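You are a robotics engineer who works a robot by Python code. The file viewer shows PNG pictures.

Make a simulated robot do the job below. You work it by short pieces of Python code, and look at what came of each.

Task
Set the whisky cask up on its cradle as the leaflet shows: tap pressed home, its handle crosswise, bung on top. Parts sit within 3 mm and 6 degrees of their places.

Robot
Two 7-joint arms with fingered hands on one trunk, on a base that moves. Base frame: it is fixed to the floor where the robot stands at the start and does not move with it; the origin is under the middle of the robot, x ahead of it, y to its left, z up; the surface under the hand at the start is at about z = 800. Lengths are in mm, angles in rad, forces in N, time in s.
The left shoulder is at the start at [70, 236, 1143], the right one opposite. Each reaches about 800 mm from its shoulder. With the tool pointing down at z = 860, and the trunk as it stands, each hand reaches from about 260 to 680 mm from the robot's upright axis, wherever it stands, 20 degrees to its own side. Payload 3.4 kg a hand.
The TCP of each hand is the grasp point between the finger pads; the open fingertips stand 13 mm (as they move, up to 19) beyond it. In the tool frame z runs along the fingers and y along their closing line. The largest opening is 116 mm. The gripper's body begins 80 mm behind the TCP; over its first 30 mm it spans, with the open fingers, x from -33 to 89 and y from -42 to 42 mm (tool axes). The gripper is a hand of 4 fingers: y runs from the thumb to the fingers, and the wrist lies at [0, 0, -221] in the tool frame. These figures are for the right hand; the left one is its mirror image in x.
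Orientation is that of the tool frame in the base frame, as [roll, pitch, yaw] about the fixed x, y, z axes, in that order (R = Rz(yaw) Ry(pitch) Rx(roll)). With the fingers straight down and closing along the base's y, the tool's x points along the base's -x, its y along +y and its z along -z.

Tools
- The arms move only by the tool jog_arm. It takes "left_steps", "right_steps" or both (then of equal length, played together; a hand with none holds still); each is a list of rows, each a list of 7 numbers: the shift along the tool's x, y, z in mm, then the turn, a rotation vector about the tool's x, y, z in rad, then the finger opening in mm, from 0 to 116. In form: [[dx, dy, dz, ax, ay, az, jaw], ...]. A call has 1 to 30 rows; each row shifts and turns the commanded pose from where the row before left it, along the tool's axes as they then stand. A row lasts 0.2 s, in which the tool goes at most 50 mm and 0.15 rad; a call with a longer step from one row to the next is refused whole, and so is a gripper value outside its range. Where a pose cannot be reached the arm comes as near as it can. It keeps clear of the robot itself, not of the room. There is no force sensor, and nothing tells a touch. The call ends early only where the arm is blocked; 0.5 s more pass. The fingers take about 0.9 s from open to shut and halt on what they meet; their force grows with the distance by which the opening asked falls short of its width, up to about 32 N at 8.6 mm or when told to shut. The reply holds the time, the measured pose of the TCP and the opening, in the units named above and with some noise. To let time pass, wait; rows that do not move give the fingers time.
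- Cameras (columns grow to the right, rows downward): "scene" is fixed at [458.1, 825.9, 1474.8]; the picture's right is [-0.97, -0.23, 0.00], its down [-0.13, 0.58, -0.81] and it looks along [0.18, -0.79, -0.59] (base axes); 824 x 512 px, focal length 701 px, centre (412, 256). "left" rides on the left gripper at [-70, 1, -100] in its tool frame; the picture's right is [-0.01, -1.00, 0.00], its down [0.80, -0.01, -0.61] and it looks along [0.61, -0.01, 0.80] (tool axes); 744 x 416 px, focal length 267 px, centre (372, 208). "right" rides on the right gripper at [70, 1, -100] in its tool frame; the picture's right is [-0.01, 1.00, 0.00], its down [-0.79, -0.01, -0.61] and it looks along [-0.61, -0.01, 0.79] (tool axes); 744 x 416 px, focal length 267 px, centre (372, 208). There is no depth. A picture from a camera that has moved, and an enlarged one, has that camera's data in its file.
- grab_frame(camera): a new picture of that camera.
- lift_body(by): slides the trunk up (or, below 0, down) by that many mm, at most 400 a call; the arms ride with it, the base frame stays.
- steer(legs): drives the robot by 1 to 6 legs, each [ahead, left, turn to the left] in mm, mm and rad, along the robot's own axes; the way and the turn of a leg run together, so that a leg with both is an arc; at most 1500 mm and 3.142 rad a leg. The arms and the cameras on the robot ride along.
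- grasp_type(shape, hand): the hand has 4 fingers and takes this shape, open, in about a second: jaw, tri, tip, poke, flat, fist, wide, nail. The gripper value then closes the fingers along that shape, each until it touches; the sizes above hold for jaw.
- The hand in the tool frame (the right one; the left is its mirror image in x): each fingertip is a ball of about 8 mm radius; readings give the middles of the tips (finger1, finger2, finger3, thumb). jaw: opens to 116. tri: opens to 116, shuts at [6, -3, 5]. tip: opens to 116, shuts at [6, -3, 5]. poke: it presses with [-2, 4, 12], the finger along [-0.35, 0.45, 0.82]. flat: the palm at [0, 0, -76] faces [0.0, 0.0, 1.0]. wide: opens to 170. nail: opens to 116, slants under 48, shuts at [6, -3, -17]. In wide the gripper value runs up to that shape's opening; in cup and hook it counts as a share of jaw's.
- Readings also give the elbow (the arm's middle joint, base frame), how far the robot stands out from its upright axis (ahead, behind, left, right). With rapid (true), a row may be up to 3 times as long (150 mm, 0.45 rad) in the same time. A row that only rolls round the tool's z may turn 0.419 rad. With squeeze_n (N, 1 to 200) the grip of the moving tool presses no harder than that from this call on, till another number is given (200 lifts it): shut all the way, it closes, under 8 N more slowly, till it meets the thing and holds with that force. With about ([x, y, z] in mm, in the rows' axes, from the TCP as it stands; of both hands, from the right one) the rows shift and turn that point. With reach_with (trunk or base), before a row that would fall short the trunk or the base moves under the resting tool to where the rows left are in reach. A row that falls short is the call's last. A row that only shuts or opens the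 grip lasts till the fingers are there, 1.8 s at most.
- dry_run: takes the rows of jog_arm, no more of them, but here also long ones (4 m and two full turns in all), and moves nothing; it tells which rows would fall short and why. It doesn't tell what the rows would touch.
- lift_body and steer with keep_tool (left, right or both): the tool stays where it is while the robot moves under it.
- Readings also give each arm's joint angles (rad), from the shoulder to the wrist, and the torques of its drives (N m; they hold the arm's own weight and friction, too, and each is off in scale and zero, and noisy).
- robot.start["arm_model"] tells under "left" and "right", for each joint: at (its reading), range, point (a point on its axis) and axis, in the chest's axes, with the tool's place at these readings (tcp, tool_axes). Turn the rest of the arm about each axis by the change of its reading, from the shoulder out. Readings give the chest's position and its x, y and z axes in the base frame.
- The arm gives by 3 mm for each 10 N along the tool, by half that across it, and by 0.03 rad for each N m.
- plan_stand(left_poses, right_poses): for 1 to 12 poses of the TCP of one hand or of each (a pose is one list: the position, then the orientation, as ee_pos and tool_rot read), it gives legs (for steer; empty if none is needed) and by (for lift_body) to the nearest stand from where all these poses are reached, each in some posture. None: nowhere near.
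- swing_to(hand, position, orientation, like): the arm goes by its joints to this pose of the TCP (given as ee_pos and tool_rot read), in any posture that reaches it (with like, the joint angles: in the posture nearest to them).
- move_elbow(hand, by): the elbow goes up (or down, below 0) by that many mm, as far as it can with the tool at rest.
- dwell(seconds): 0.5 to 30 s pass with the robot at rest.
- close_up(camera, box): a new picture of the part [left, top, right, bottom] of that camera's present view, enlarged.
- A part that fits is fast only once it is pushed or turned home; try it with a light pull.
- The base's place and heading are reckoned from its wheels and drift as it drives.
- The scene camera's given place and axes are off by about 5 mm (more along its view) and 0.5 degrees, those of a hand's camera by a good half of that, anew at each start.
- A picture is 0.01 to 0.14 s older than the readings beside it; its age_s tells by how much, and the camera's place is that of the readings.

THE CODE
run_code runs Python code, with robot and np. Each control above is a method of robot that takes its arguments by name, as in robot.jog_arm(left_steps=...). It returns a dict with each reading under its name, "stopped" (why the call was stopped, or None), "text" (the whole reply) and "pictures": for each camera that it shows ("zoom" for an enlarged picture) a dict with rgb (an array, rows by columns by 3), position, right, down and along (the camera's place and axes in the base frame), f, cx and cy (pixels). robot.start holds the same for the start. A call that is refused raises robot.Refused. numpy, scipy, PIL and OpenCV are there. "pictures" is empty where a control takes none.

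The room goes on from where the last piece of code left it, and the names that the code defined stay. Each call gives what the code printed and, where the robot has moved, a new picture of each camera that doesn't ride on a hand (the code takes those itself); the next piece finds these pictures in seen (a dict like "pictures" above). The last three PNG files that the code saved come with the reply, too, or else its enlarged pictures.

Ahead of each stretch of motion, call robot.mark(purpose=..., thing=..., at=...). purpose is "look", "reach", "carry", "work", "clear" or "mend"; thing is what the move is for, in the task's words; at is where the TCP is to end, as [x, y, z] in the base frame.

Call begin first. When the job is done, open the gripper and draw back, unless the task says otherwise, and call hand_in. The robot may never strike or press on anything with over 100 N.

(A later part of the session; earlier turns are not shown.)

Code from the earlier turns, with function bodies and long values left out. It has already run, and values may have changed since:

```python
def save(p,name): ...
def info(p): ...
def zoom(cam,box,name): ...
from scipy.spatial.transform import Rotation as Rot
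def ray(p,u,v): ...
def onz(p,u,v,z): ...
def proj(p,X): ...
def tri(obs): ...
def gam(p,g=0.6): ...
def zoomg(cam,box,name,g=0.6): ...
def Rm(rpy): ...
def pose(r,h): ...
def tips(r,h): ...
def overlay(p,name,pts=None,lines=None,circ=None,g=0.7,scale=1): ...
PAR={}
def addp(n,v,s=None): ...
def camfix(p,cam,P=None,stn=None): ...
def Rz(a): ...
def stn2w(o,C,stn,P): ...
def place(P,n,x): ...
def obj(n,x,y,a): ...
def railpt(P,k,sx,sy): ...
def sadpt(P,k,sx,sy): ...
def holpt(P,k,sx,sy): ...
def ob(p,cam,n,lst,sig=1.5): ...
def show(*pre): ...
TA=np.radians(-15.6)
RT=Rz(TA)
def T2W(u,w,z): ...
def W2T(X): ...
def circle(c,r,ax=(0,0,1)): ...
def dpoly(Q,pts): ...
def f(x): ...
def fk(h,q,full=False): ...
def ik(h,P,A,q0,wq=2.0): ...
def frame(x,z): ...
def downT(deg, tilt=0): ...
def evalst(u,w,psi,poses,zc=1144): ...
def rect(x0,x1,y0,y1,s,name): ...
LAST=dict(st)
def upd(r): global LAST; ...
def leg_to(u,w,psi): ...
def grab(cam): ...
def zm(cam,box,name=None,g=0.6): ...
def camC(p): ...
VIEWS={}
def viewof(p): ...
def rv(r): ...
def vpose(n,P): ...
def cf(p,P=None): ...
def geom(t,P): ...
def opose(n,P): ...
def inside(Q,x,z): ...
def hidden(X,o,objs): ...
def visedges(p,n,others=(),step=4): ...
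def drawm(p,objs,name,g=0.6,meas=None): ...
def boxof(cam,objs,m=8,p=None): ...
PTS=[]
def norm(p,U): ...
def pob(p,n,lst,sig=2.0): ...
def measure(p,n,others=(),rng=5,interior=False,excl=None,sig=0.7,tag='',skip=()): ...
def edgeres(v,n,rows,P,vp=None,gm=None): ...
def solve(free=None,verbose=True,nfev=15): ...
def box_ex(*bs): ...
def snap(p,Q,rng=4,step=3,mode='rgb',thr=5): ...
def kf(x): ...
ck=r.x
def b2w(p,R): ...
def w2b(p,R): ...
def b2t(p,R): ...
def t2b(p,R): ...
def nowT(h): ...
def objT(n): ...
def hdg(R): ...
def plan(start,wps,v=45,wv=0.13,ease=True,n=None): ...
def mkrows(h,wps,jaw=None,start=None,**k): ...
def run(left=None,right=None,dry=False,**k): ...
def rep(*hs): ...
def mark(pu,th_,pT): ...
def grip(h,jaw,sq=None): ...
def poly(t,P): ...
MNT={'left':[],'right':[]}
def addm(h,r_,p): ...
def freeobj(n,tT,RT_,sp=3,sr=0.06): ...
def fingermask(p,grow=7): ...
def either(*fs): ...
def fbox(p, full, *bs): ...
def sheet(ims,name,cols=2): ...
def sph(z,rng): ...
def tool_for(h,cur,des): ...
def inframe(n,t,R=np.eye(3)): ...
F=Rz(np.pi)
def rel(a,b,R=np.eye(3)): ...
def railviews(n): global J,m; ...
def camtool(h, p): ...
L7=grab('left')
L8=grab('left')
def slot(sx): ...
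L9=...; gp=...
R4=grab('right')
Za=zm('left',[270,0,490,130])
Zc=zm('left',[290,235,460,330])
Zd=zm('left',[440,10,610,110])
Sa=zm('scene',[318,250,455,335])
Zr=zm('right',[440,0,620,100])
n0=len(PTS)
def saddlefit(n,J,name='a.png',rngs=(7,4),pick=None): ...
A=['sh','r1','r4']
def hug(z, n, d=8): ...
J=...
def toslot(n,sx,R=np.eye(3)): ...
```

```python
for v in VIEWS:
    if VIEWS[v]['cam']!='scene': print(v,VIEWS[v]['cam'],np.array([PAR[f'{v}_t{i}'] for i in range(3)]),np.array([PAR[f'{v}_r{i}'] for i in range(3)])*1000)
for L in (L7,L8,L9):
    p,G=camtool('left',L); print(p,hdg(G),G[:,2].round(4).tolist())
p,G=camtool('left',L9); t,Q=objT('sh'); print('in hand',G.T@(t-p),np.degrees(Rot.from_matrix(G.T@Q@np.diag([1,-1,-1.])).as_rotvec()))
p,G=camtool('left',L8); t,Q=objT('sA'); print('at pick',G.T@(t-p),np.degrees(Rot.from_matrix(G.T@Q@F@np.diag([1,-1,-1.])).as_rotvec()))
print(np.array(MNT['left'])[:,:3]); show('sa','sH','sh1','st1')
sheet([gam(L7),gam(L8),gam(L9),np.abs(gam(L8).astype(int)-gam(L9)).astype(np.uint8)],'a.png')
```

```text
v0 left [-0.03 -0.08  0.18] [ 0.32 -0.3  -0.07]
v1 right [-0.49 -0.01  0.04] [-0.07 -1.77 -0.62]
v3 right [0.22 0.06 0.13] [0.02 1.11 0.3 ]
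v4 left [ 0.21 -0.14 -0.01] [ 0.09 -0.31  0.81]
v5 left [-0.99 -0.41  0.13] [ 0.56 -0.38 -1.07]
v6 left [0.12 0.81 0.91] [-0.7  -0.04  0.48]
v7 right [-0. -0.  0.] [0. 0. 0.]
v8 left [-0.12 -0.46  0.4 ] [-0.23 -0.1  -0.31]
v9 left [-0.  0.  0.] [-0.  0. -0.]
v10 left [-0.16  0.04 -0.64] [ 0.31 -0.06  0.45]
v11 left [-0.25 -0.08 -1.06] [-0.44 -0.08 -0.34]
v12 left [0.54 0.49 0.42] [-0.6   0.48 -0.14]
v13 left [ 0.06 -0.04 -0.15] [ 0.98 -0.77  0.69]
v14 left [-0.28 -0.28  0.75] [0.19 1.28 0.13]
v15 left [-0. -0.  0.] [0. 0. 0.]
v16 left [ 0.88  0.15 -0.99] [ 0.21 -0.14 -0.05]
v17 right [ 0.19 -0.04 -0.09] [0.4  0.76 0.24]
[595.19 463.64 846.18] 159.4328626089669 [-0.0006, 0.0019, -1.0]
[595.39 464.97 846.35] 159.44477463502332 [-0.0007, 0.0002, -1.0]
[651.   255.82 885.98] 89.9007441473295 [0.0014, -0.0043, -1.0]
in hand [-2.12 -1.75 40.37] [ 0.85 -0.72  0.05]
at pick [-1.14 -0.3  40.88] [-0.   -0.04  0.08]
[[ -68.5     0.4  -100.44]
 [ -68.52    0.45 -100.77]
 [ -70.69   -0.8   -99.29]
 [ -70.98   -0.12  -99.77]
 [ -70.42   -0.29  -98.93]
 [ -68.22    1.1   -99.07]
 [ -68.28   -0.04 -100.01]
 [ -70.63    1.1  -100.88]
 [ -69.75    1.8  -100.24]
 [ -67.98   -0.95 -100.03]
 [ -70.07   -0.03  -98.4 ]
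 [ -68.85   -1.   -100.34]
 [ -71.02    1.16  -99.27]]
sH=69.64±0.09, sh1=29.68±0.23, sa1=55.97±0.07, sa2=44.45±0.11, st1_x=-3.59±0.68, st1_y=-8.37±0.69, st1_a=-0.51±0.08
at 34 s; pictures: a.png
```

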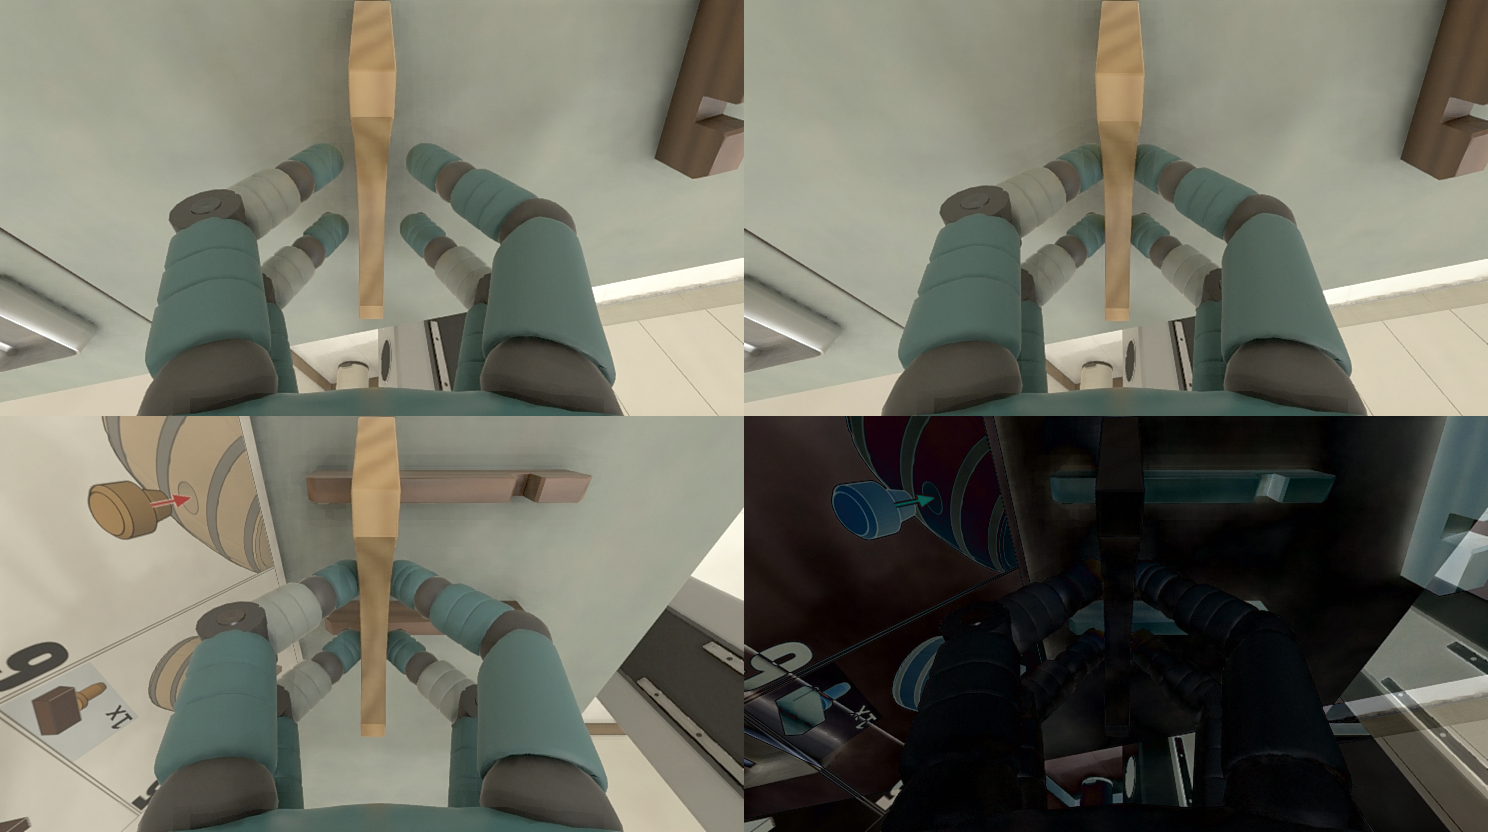

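```python
def slotpose(sx,d,R=np.eye(3)):
    c,Rs,_=slot(sx); return c+Rs@np.array(d,float),Rs@R
des=slotpose(1,[-0.4,0.1,32.5]); run(left=mkrows('left',[tool_for('left',objT('sh'),des)],n=2,ease=False)); rep('left')
def near3(z,X,d):
    U=proj(cf(z),np.array(X)); return lambda V: np.min(np.linalg.norm(V[:,None]-U[None],axis=2),1)<d
def fingers3(z,h,r=13):
    p,G=b2w(*pose(LAST,h)); X=[]; q=cf(z)
    for t in LAST[h+'_fingertips']:
        t=np.array(t); k=np.array([t[0],np.sign(t[1])*(36+0.18*abs(t[1])),-49]); b=np.array([t[0],np.sign(t[1])*33,-110])
        X+=[t+(k-t)*s for s in np.linspace(0,1,12)]+[k+(b-k)*s for s in np.linspace(0,1,12)]
    X=p+np.array(X)@G.T; U=proj(q,X); rad=r*q['f']/((X-q['position'])@q['along'])
    return lambda V: np.any(np.linalg.norm(V[:,None]-U[None],axis=2)<rad[None],1)
def sadviews(n,des):
    global J,Sa,Zr,Za
    freeobj(n,*des); L=grab('left'); addm('left',LAST,L); A=[n,'r1','r4']
    Za=zm('left',[270,0,490,130]); Zc=zm('left',[290,235,460,330]); Zd=zm('left',[440,10,640,125]); Sa=zm('scene',[318,255,455,340]); Zr=zm('right',[440,0,620,100])
    J=[(Za,n,None,A,True),(Zc,n,fingermask(Zc),A,True),(Sa,n,fingers3(Sa,'left'),A,False),(Za,'r4',hug(Za,n,14),A,False),(Zd,'r4',None,A,False),(Zr,n,either(fingermask(Zr),box_ex((280,0,744,416))),A,False)]
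    saddlefit(n,J,pick=[0,4,5,2],rngs=(12,7,4)); print(toslot(n,1))
    p,G=camtool('left',L); t,Q=objT(n); print('in hand',G.T@(t-p),np.degrees(Rot.from_matrix(G.T@Q@np.diag([1,-1,-1.])).as_rotvec()))
sadviews('si',des)
```

```text
["left joints allow a turn about the tool's z of: [1.745, -4.712]"]
left T [652.03 260.58 876.5 ] hdg 89.86 x [0.002, 1.0, 0.013] z [0.014, 0.013, -1.0] grip 9.7 
   q [ 1.31  0.38 -2.04  1.61 -1.89  1.05 -1.18] tq [10.59 -0.55  5.84  1.04 -0.13  0.13  0.05] elbow [ 720.  510. 1264.]
t 35.1 chest z 1344.8
rms 0.47 [('v14', 'r1', 36, 0.13), ('v16', 'sh', 36, 0.21), ('v16', 'sh', 18, 0.35), ('v2', 'sh', 38, 0.2), ('v16', 'r4', 25, 0.19), ('v16', 'r4', 44, 0.09), ('v17', 'sh', 20, 0.19), ('v17', 'r4', 5, 0.25), ('v19', 'si', 36, 0.2), ('v19', 'si', 18, 0.36), ('v2', 'si', 38, 0.24), ('v19', 'r4', 26, 0.27), ('v19', 'r4', 44, 0.13), ('v20', 'si', 18, 0.29)]
(array([-0.12,  0.04, 32.32]), array([ 0.03, -0.11, -0.22]), np.float64(90.35715814257213))
in hand [-2.27 -1.37 39.99] [ 0.75 -0.77  0.11]
at 35 s; pictures: scene, a.png
```

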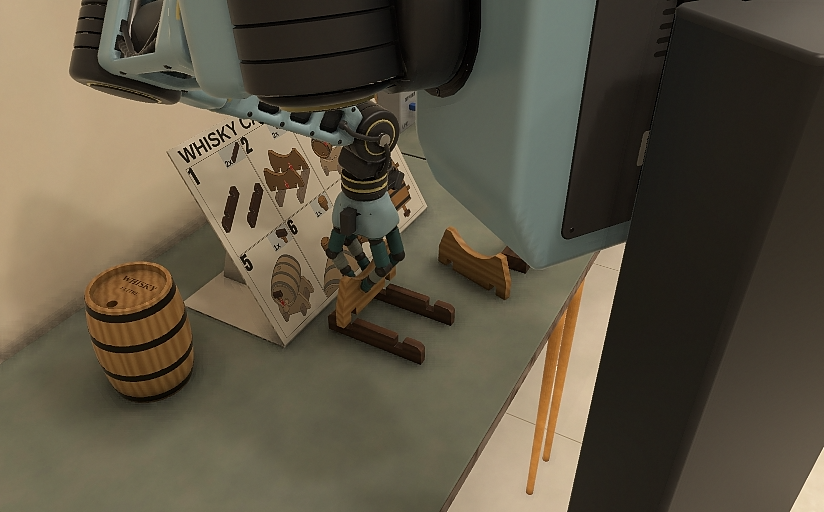

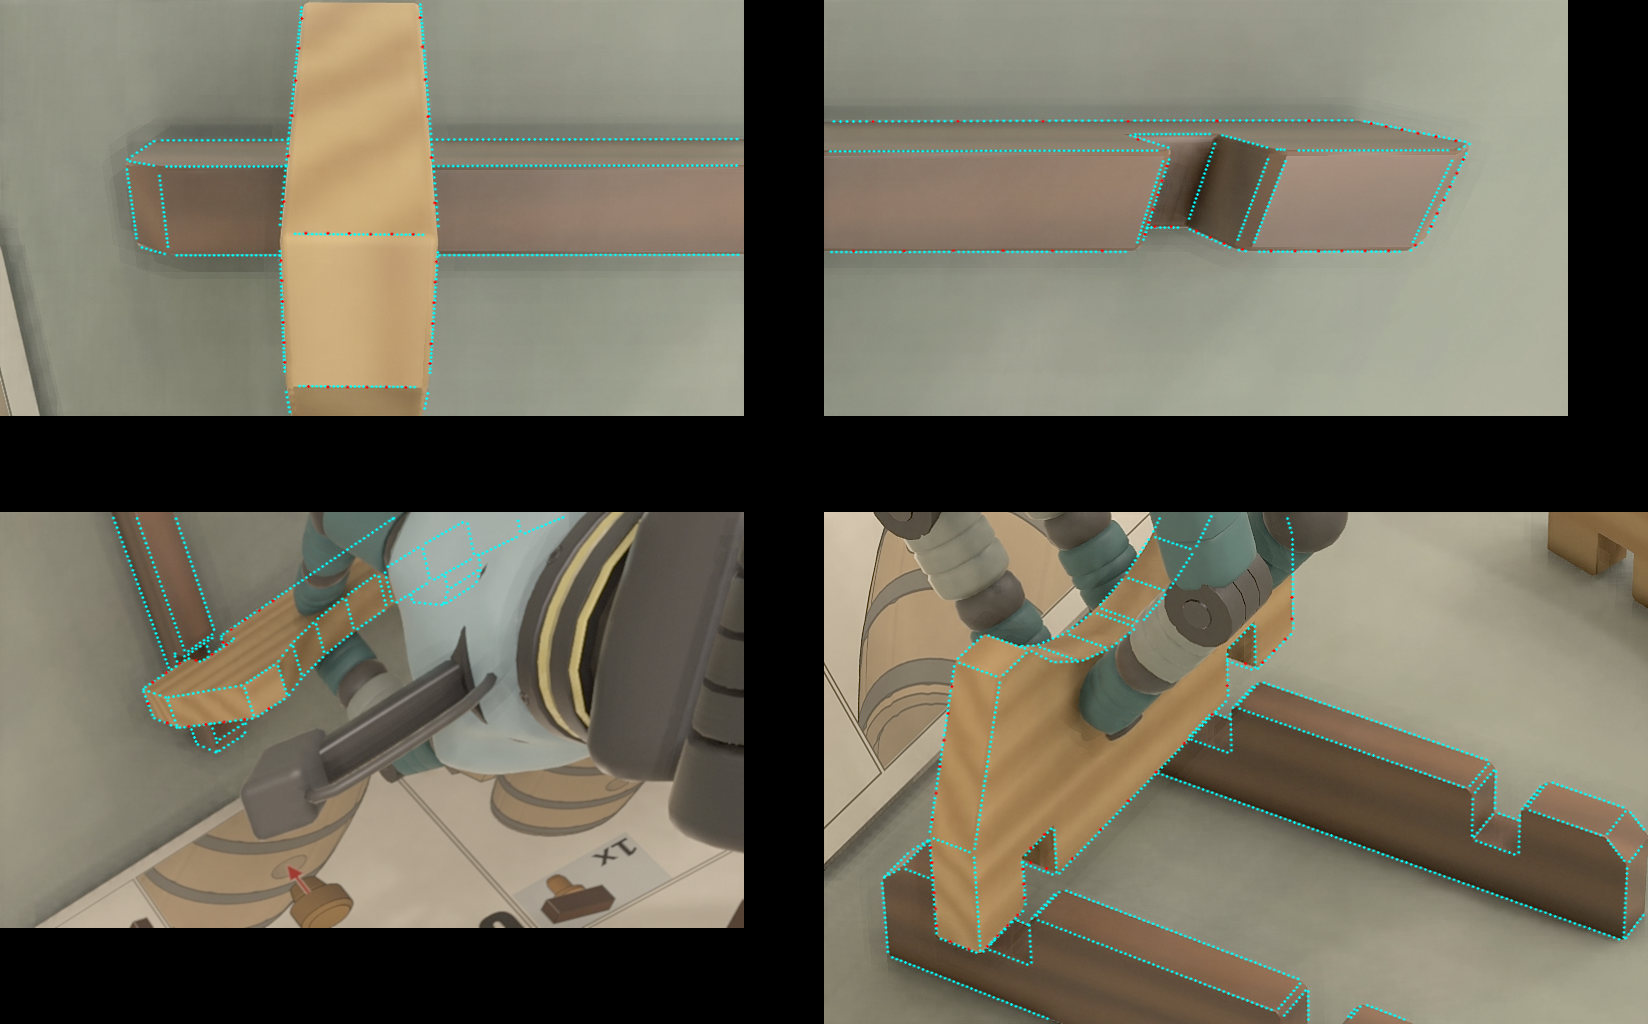

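```python
des=slotpose(1,[0,0,17.5]); run(left=mkrows('left',[tool_for('left',objT('si'),des)],n=3,ease=False)); rep('left')
sadviews('sj',des)
```

```text
["left joints allow a turn about the tool's z of: [1.745, -4.712]"]
left T [651.22 261.4  863.4 ] hdg 89.87 x [0.002, 1.0, 0.014] z [0.014, 0.014, -1.0] grip 9.7 
   q [ 1.28  0.36 -2.05  1.57 -1.9   1.03 -1.19] tq [10.28 -0.53  5.7   0.98 -0.13  0.11  0.02] elbow [ 716.  507. 1257.]
t 36.1 chest z 1344.8
rms 0.46 [('v17', 'sh', 20, 0.19), ('v17', 'r4', 5, 0.26), ('v19', 'si', 36, 0.17), ('v19', 'si', 18, 0.34), ('v2', 'si', 38, 0.23), ('v19', 'r4', 26, 0.31), ('v19', 'r4', 44, 0.13), ('v20', 'si', 18, 0.28), ('v21', 'sj', 36, 0.24), ('v21', 'sj', 18, 0.25), ('v2', 'sj', 34, 0.14), ('v21', 'r4', 27, 0.25), ('v21', 'r4', 44, 0.17), ('v22', 'sj', 18, 0.16)]
(array([ 0.63,  0.17, 17.99]), array([ 0.09, -0.16, -0.23]), np.float64(90.36727148950229))
in hand [-2.24 -1.47 40.11] [ 0.8  -0.75  0.08]
at 36 s; pictures: scene, a.png
```

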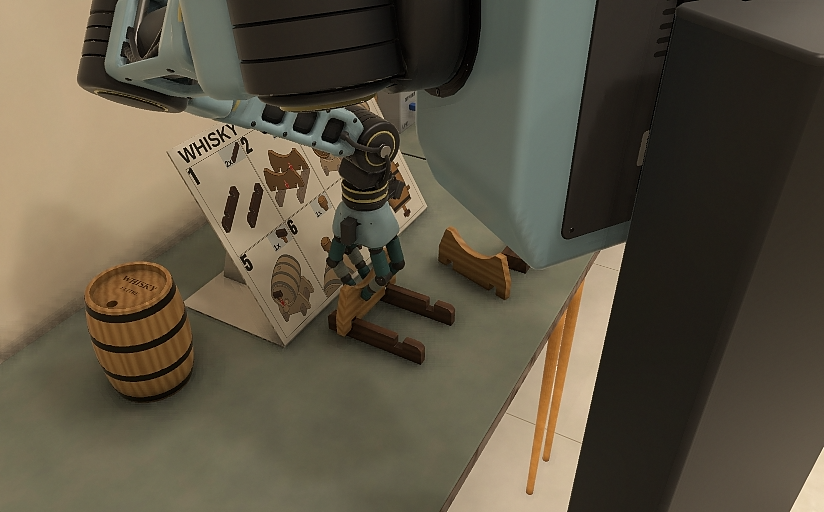

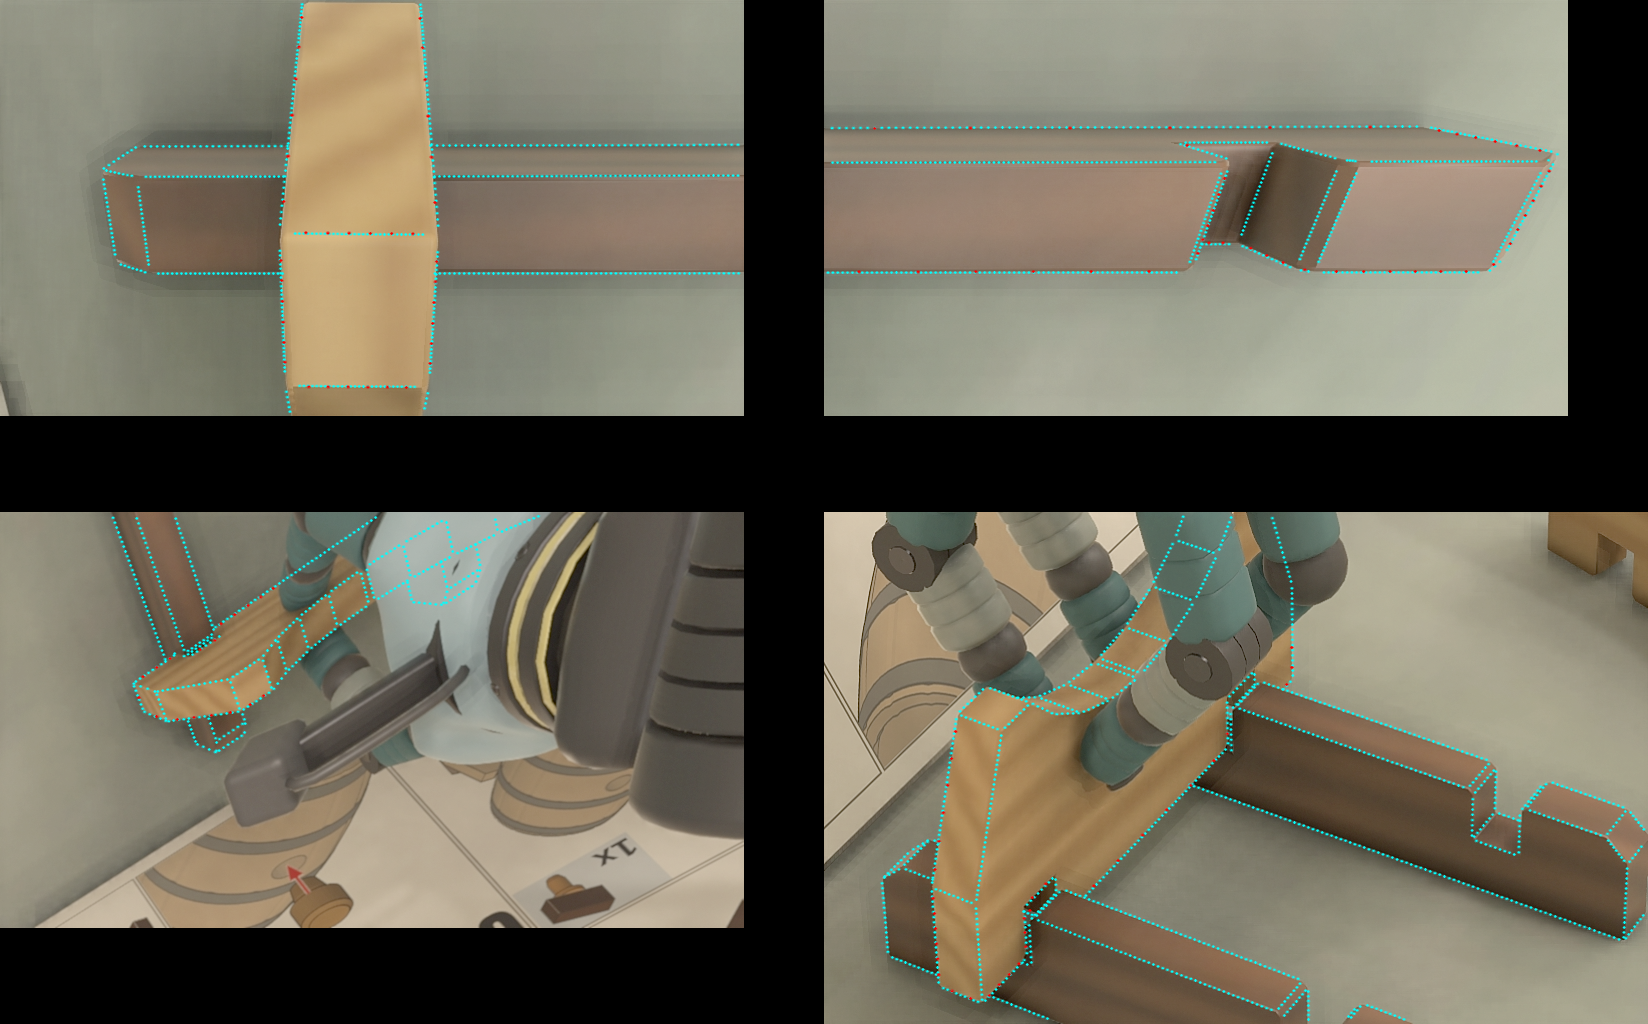

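```python
mark('work','first saddle',gp)
cur=objT('sj'); d1=slotpose(1,[-0.1,0,16.5]); d2=slotpose(1,[-0.2,0,11.5])
r1_=mkrows('left',[tool_for('left',cur,d1)],n=1,ease=False); r2_=mkrows('left',[tool_for('left',cur,d2)],start=tool_for('left',cur,d1),n=3,ease=False)
run(left=r1_+r2_); rep('left'); sadviews('sk',d2)
```

```text
["left joints allow a turn about the tool's z of: [1.745, -4.712]"]
left T [651.96 260.3  855.4 ] hdg 90.33 x [-0.006, 1.0, 0.009] z [0.016, 0.009, -1.0] grip 9.7 
   q [ 1.26  0.35 -2.05  1.55 -1.91  1.01 -1.18] tq [10.51 -0.26  5.85  1.3  -0.18  0.09  0.07] elbow [ 713.  501. 1254.]
t 37.2 chest z 1344.8
rms 0.47 [('v19', 'r4', 44, 0.08), ('v20', 'si', 18, 0.23), ('v21', 'sj', 36, 0.23), ('v21', 'sj', 18, 0.29), ('v2', 'sj', 34, 0.15), ('v21', 'r4', 27, 0.24), ('v21', 'r4', 44, 0.15), ('v22', 'sj', 18, 0.17), ('v23', 'sk', 36, 0.29), ('v23', 'sk', 18, 0.44), ('v2', 'sk', 29, 0.47), ('v23', 'r4', 28, 0.46), ('v23', 'r4', 42, 0.22), ('v24', 'sk', 18, 0.36)]
(array([-0.69, -0.32, 11.38]), array([-0.3 ,  0.07,  0.34]), np.float64(90.37641420807289))
in hand [-2.11 -1.27 40.02] [ 0.61 -0.63  0.18]
at 37 s; pictures: scene, a.png
```

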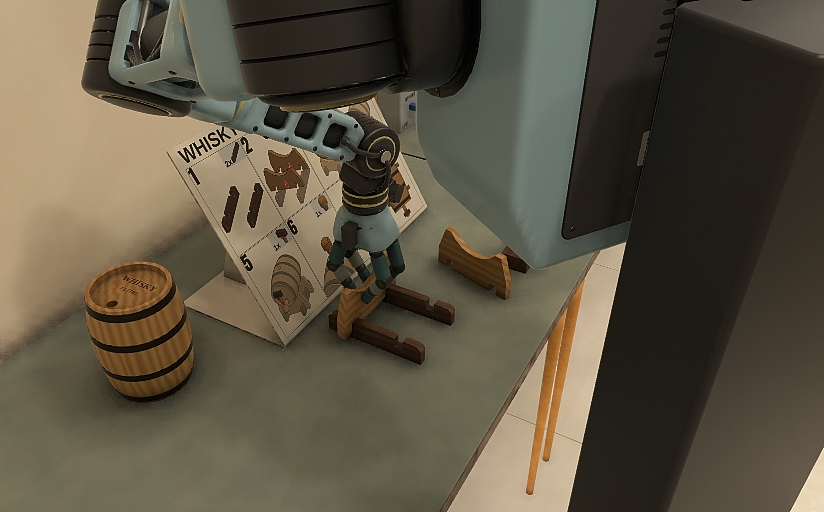

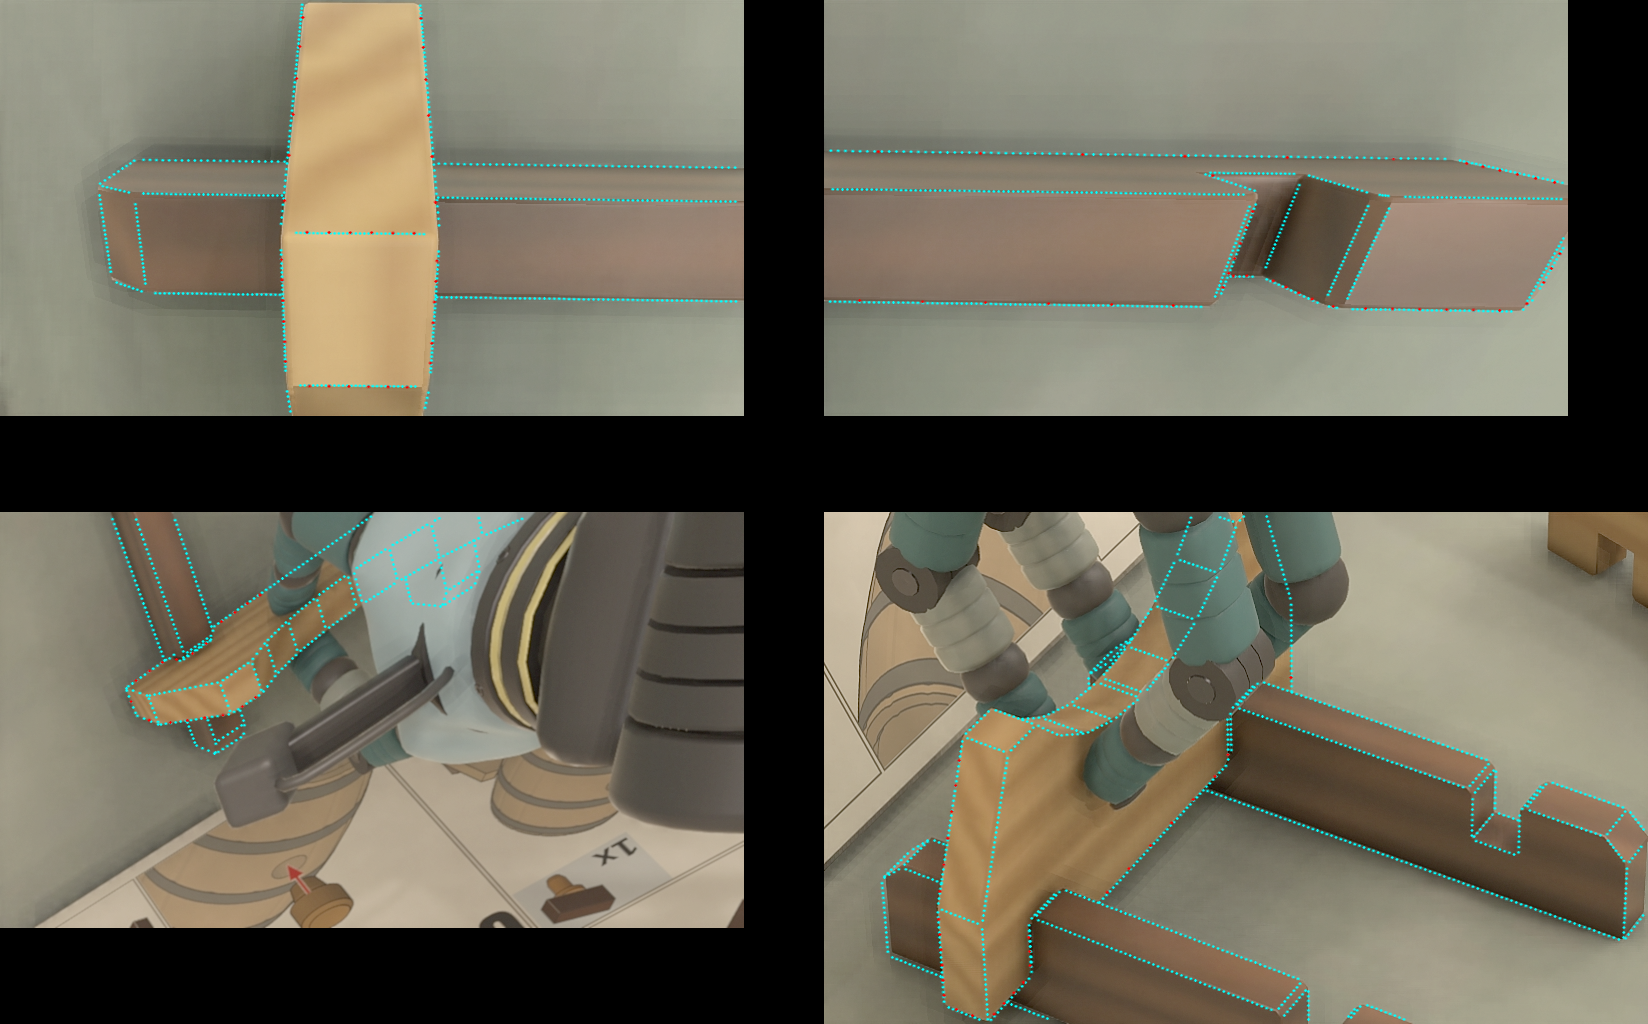

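```python
cur=objT('sk'); d2=slotpose(1,[-0.5,-0.2,-1.5]); d2=(d2[0],cur[1])
run(left=mkrows('left',[tool_for('left',cur,d2)],n=4,ease=False)); rep('left')
Sa=zm('scene',[318,262,455,362]); c,Rs,_=slot(1); w_=RT@c; obj('s1',w_[0],w_[1],np.radians(hdg(Rs))+TA)
for a,b in (('r5','r1'),('r6','r4')): obj(a,PAR[b+'_x'],PAR[b+'_y'],PAR[b+'_a'])
drawm(Sa,['s1','r5','r6'],'a.png'); L=grab('left'); addm('left',LAST,L); drawm(L,['s1','r5','r6'],'b.png');
```

```text
["left joints allow a turn about the tool's z of: [1.92, -4.712]"]
left T [652.18 261.89 845.9 ] hdg 90.33 x [-0.006, 1.0, 0.009] z [0.018, 0.009, -1.0] grip 9.7 
   q [ 1.24  0.34 -2.06  1.51 -1.92  0.99 -1.19] tq [ 9.14 -0.5   5.41  0.73 -0.09 -0.12  0.  ] elbow [ 712.  503. 1244.]
t 38.5 chest z 1344.2
at 39 s; pictures: scene, a.png, b.png
```

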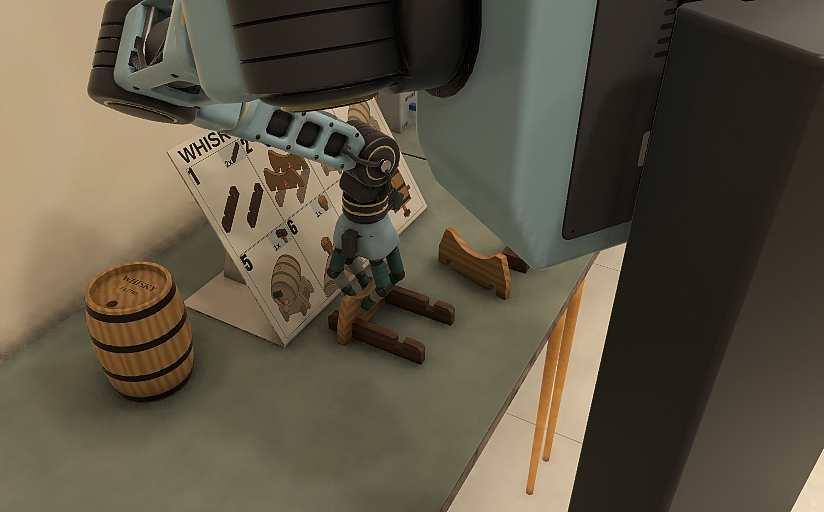

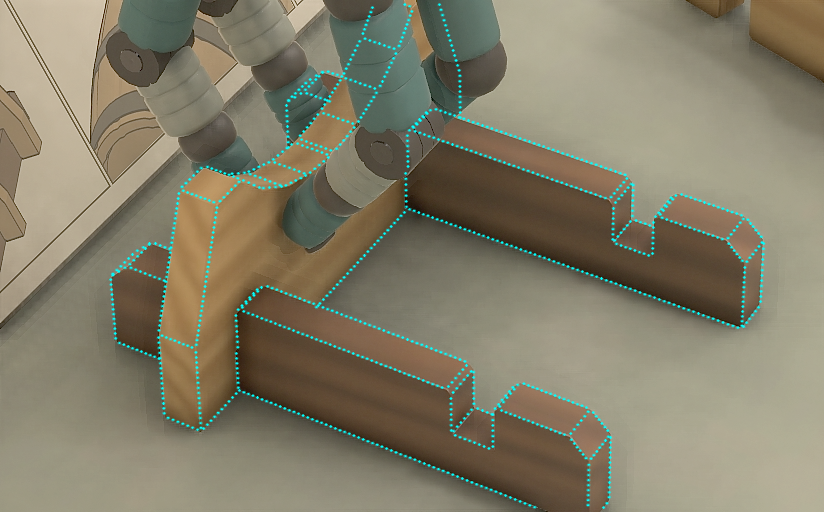

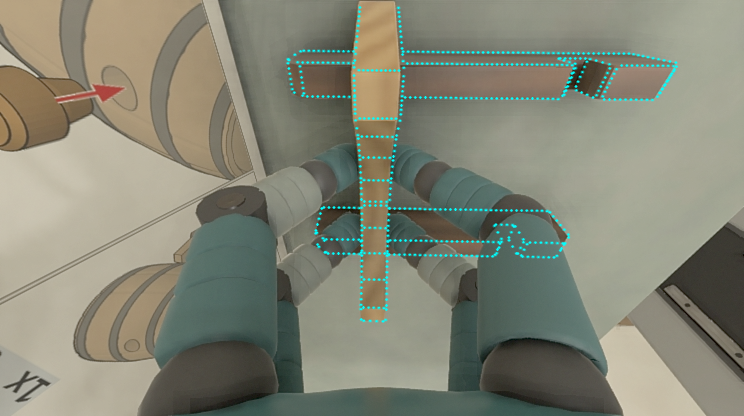

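```python
p,G=nowT('left'); mark('clear','first saddle',p+[0,0,70]); grip('left',34)
kT=W2T([ck[0],ck[1],PAR['zt']]); Gk=downT(np.degrees(ck[2]-TA)+180); print(kT,hdg(Gk))
wl=[(p+[0,0,55],G),([690,390,985],Gk),([790,488,1005],Gk),(kT+[0,0,195],Gk)]
t,R=objT('sB'); Gs=downT(hdg(R)+180); gs=t+[0,0,41]
wr=[(gs+[0,-8,150],Gs),(gs+[0,0,62],Gs)]
n=max(len(mkrows('left',wl)),len(mkrows('right',wr)))
rl=mkrows('left',wl,n=n,jaw=lambda i,N:34 if i<3 else 116); rr=mkrows('right',wr,n=n,jaw=34); print(len(rl),len(rr))
r=run(left=rl,right=rr,dry=True)
if 'every row' in r['text']:
    mark('reach','second saddle',gs); run(left=rl,right=rr); rep()
    L10=grab('left'); addm('left',LAST,L10); R5=grab('right'); addm('right',LAST,R5)
    sheet([gam(L10),drawm(R5,['sB','ho','s1','r5','r6'],None)],'a.png',cols=1)
```

```text
["left joints allow a turn about the tool's z of: [1.92, -4.712]"]
left grip 35.5 [[-18.7, 24.3, 4.5], [19.0, 25.3, 5.2], [18.5, -24.9, 4.5], [-18.9, -25.8, 4.1]]
[832.82 500.75 805.53] 90.81158921399603
11 11
11 rows: every row is in reach
left fingertips at the last pose, as now bent (base frame): [[959.0, 245.0, 997.0], [968.0, 281.0, 996.0], [920.0, 294.0, 996.0], [911.0, 257.0, 997.0]]
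right fingertips at the last pose, as now bent (base frame): [[588.0, 22.0, 904.0], [620.0, 1.0, 904.0], [550.0, -111.0, 904.0], [518.0, -90.0, 904.0]]
["left joints allow a turn about the tool's z of: [0.873, -4.887]", "right joints allow a turn about the tool's z of: [0.524, -5.585]"]
left T [ 831.74  499.67 1000.9 ] hdg 90.84 x [-0.015, 1.0, 0.001] z [-0.002, 0.001, -1.0] grip 115.2 
   q [ 1.67  1.31 -2.07  1.86 -1.66  1.18 -1.98] tq [ 7.26 -1.05  6.56  0.48 -0.06  0.15  0.04] elbow [ 688.  741. 1340.]
right T [555.25 102.13 905.9 ] hdg 163.27 x [-0.958, 0.288, 0.002] z [-0.003, -0.002, -1.0] grip 34.4 
   q [ 1.1   0.62 -1.7   1.73 -2.03  1.26  2.48] tq [10.91  1.44  4.33  2.15 -0.07  0.02 -0.03] elbow [ 306.  -41. 1231.]
t 43.3 chest z 1345.4
at 43 s; pictures: scene, a.png
```

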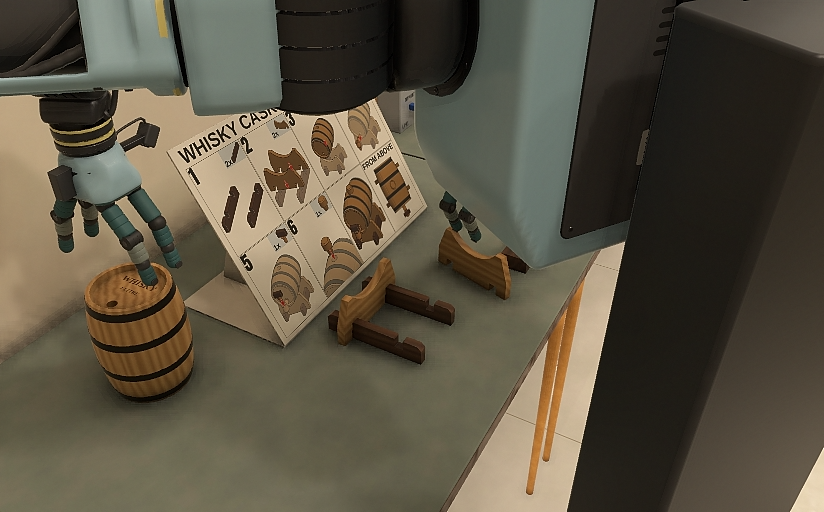

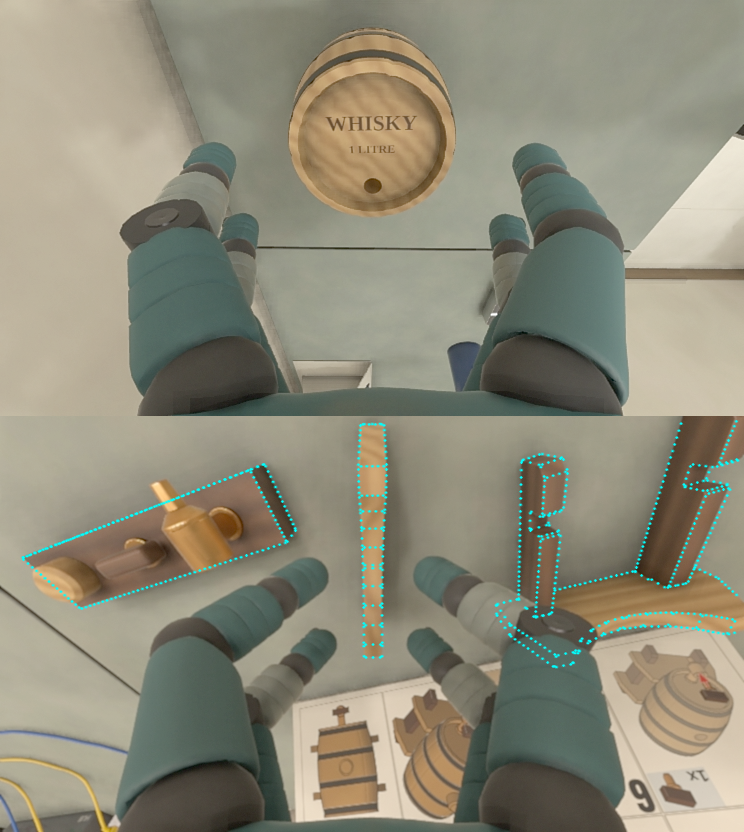

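```python
A=['s1','r5','r6']
Sa=zm('scene',[318,255,455,340]); Sb=zm('scene',[320,285,457,370])
Ra=zm('right',[280,0,470,125]); Rb=zm('right',[270,120,480,250]); Rc=zm('right',[480,25,660,125]); Rd=zm('right',[590,0,744,110]); Re=zm('right',[520,100,744,230]); Rf=zm('right',[130,35,320,145]); Rg=zm('right',[10,100,200,205])
TAPV=[Rf,Rg]
J=[(Sa,'s1',None,A),(Sb,'s1',None,A),(Sa,'r6',None,A),(Sb,'r5',None,A),(Ra,'sB',None,[]),(Rb,'sB',None,[]),(Rc,'r6',None,A),(Rd,'r5',None,A),(Re,'r6',fingers3(Re,'right'),A),(Re,'r5',None,A),(Rf,'ho',box_ex((80,100,260,240),(270,370,480,416)),[]),(Rg,'ho',box_ex((60,160,200,340)),[])]
for rng in (8,4):
    m=[measure(z,k,others=[o for o in ot if o!=k],rng=rng,excl=ex) for z,k,ex,ot in J]; solve(verbose=rng==4)
print(rel('r1','r5'),rel('r5','r6'),rel('r5','s1')); show('right')
def slot(sx):
    a=inframe('r5',[sx*40,0,0])[0]; b=inframe('r6',[sx*40,0,0])[0]; d=a-b
    return (a+b)/2,Rz(np.arctan2(d[1],d[0])),np.linalg.norm(d)
print(slot(1),slot(-1))
sheet([drawm(J[i][0],[J[i][1]],None,meas=m[i]) for i in (6,7,10,11)],'a.png')
```

```text
rms 0.45 [('v23', 'r4', 42, 0.22), ('v24', 'sk', 18, 0.34), ('v2', 's1', 38, 0.19), ('v2', 's1', 33, 0.15), ('v2', 'r6', 37, 0.08), ('v2', 'r5', 42, 0.1), ('v26', 'sB', 28, 0.13), ('v26', 'sB', 7, 0.16), ('v26', 'r6', 39, 0.14), ('v26', 'r5', 33, 0.1), ('v26', 'r6', 13, 0.04), ('v26', 'r5', 16, 0.14), ('v26', 'ho', 19, 0.3), ('v26', 'ho', 14, 0.14)]
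(array([-0.19,  0.03,  0.  ]), array([0.  , 0.  , 0.17])) (array([  0.14, -90.27,   0.  ]), array([0.  , 0.  , 0.39])) (array([ 40.01, -44.79,   0.  ]), array([ 0.  ,  0.  , 90.09]))
right_t0=-1.14±0.51, right_r0=0.10±0.06, right_t1=-0.19±0.68, right_r1=0.13±0.06, right_t2=0.91±0.73, right_r2=-0.04±0.06
(array([650.54, 259.54, 805.48]), array([[-0.01, -1.  ,  0.  ],
       [ 1.  , -0.01,  0.  ],
       [ 0.  ,  0.  ,  1.  ]]), np.float64(90.0012373972124)) (array([570.54, 258.94, 805.48]), array([[-0.01, -1.  ,  0.  ],
       [ 1.  , -0.01,  0.  ],
       [ 0.  ,  0.  ,  1.  ]]), np.float64(90.54144895734555))
at 43 s; pictures: a.png
```

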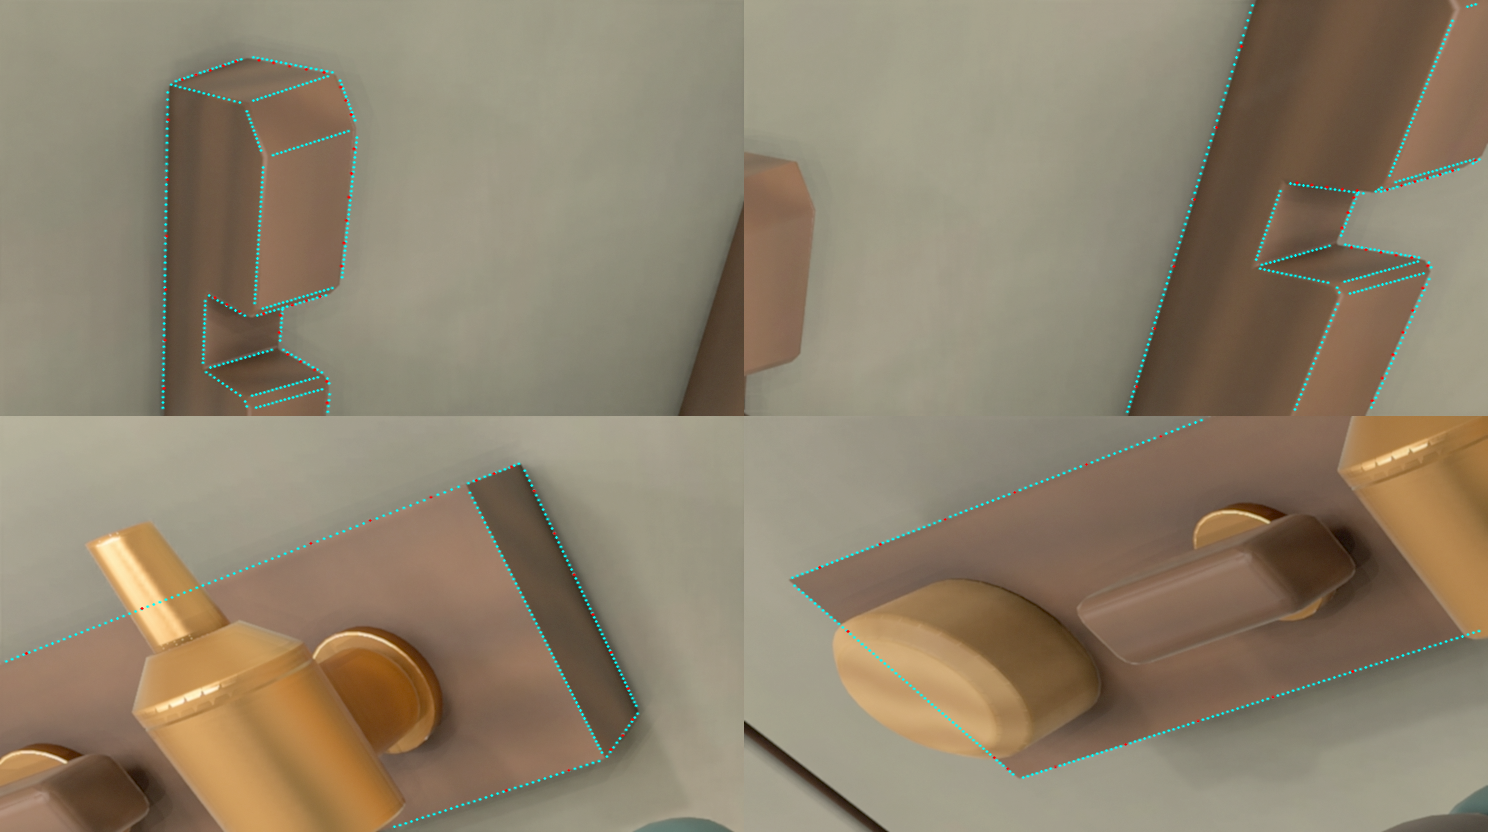

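```python
t,R=objT('sB'); Gs=downT(hdg(R)+180); gs=t+[0,0,41]; cp=camtool('right',R5); print(gs,cp[0],np.array(MNT['right'])[:,:3].mean(0))
run(right=mkrows('right',[(gs,Gs)],jaw=26,v=30,start=cp)); rep('right')
R6=grab('right'); addm('right',LAST,R6); Rb=zm('right',[270,120,480,250]); sheet([drawm(R6,['sB'],None),drawm(Rb,['sB'],None)],'a.png')
```

```text
[556.55 101.27 846.48] [555.67 101.29 907.03] [ 70.49   1.46 -99.37]
["right joints allow a turn about the tool's z of: [1.047, -5.585]"]
right T [557.93  99.11 848.8 ] hdg 162.96 x [-0.956, 0.293, -0.005] z [0.004, -0.004, -1.0] grip 24.8 
   q [ 1.01  0.54 -1.72  1.55 -2.09  1.15  2.45] tq [10.68  0.96  3.59  2.44 -0.19 -0.14  0.04] elbow [ 316.  -25. 1209.]
t 44.5 chest z 1345.5
at 45 s; pictures: scene, a.png
```

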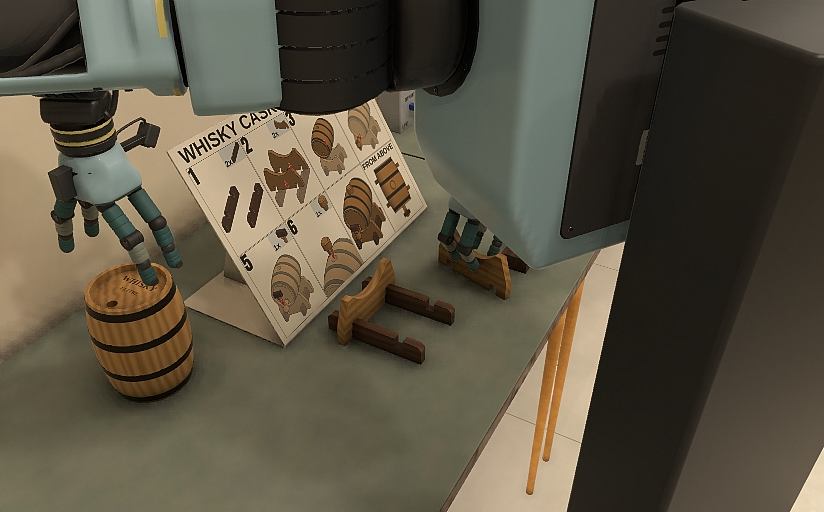

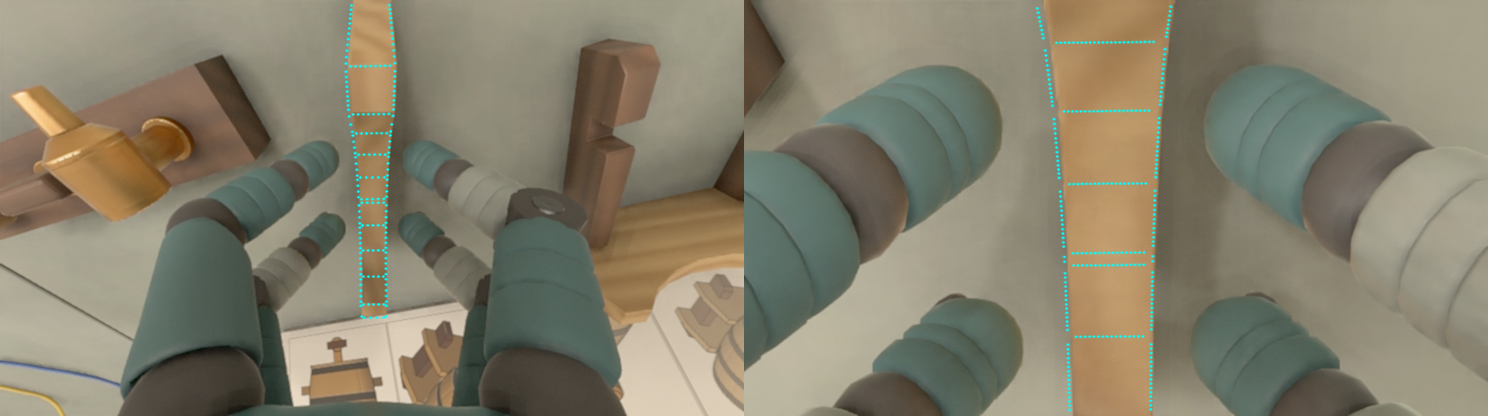

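```python
Rt=zm('right',[0,45,300,230]); TAPV.append(Rt); Ra=zm('right',[280,0,470,125]); Rc=zm('right',[520,30,720,160])
J=[(Ra,'sB',None,[]),(Rc,'r6',None,[]),(Rt,'ho',box_ex((0,80,400,416)),[])]
for rng in (8,4):
    m=[measure(z,k,rng=rng,excl=ex) for z,k,ex,ot in J]; solve(verbose=False)
run(right=[[0,0.6,1.5,0,0,0,20],[0,0,0,0,0,0,0]],squeeze_n=20); rep('right'); print(LAST['right_fingertips'])
if 5<LAST['right_grip_width']<13:
    p,G=nowT('right'); c,Rs,_=slot(-1); Gp=downT(hdg(Rs)+180); gp=c+[0,0,41]
    wps=[(p+[0,0,45],G),([553,160,905],downT(205)),([560,225,900],downT(255)),(gp+[0,-4,45],Gp),(gp+[0,0,36],Gp)]
    rows=mkrows('right',wps,jaw=0); r=run(right=rows,dry=True)
    # clearance of the carried saddle from the seated one
    _,P_,R_=plan(nowT('right'),wps); print([ (P_[i]+R_[i]@[-70,0,41]).round().tolist() for i in range(len(P_))])
```

```text
["right joints allow a turn about the tool's z of: [1.047, -5.585]"]
right T [558.29 101.42 846.8 ] hdg 162.97 x [-0.956, 0.293, -0.005] z [0.004, -0.004, -1.0] grip 8.6 
   q [ 1.    0.54 -1.73  1.55 -2.1   1.14  2.45] tq [11.49  0.77  3.87  2.86 -0.19 -0.04  0.08] elbow [ 314.  -25. 1208.]
t 46.1 chest z 1345.4
[[18.8, 10.5, 4.1], [-19.1, 10.5, 4.5], [-18.9, -9.9, 3.9], [18.8, -9.9, 3.9]]
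18 rows: every row is in reach
right fingertips at the last pose, as now bent (base frame): [[608.0, 89.0, 879.0], [617.0, 125.0, 879.0], [638.0, 120.0, 879.0], [628.0, 83.0, 879.0]]
[[625.0, 81.0, 806.0], [625.0, 81.0, 835.0], [626.0, 86.0, 854.0], [627.0, 100.0, 858.0], [626.0, 118.0, 860.0], [625.0, 139.0, 862.0], [622.0, 160.0, 863.0], [618.0, 180.0, 864.0], [615.0, 198.0, 864.0], [610.0, 214.0, 864.0], [606.0, 229.0, 863.0], [600.0, 243.0, 863.0], [595.0, 257.0, 862.0], [589.0, 270.0, 861.0], [582.0, 284.0, 860.0], [576.0, 297.0, 859.0], [574.0, 312.0, 856.0], [571.0, 323.0, 851.0], [570.0, 329.0, 841.0]]
at 46 s; pictures: scene, 220_zoom.png, 221_zoom.png, 222_zoom.png
```

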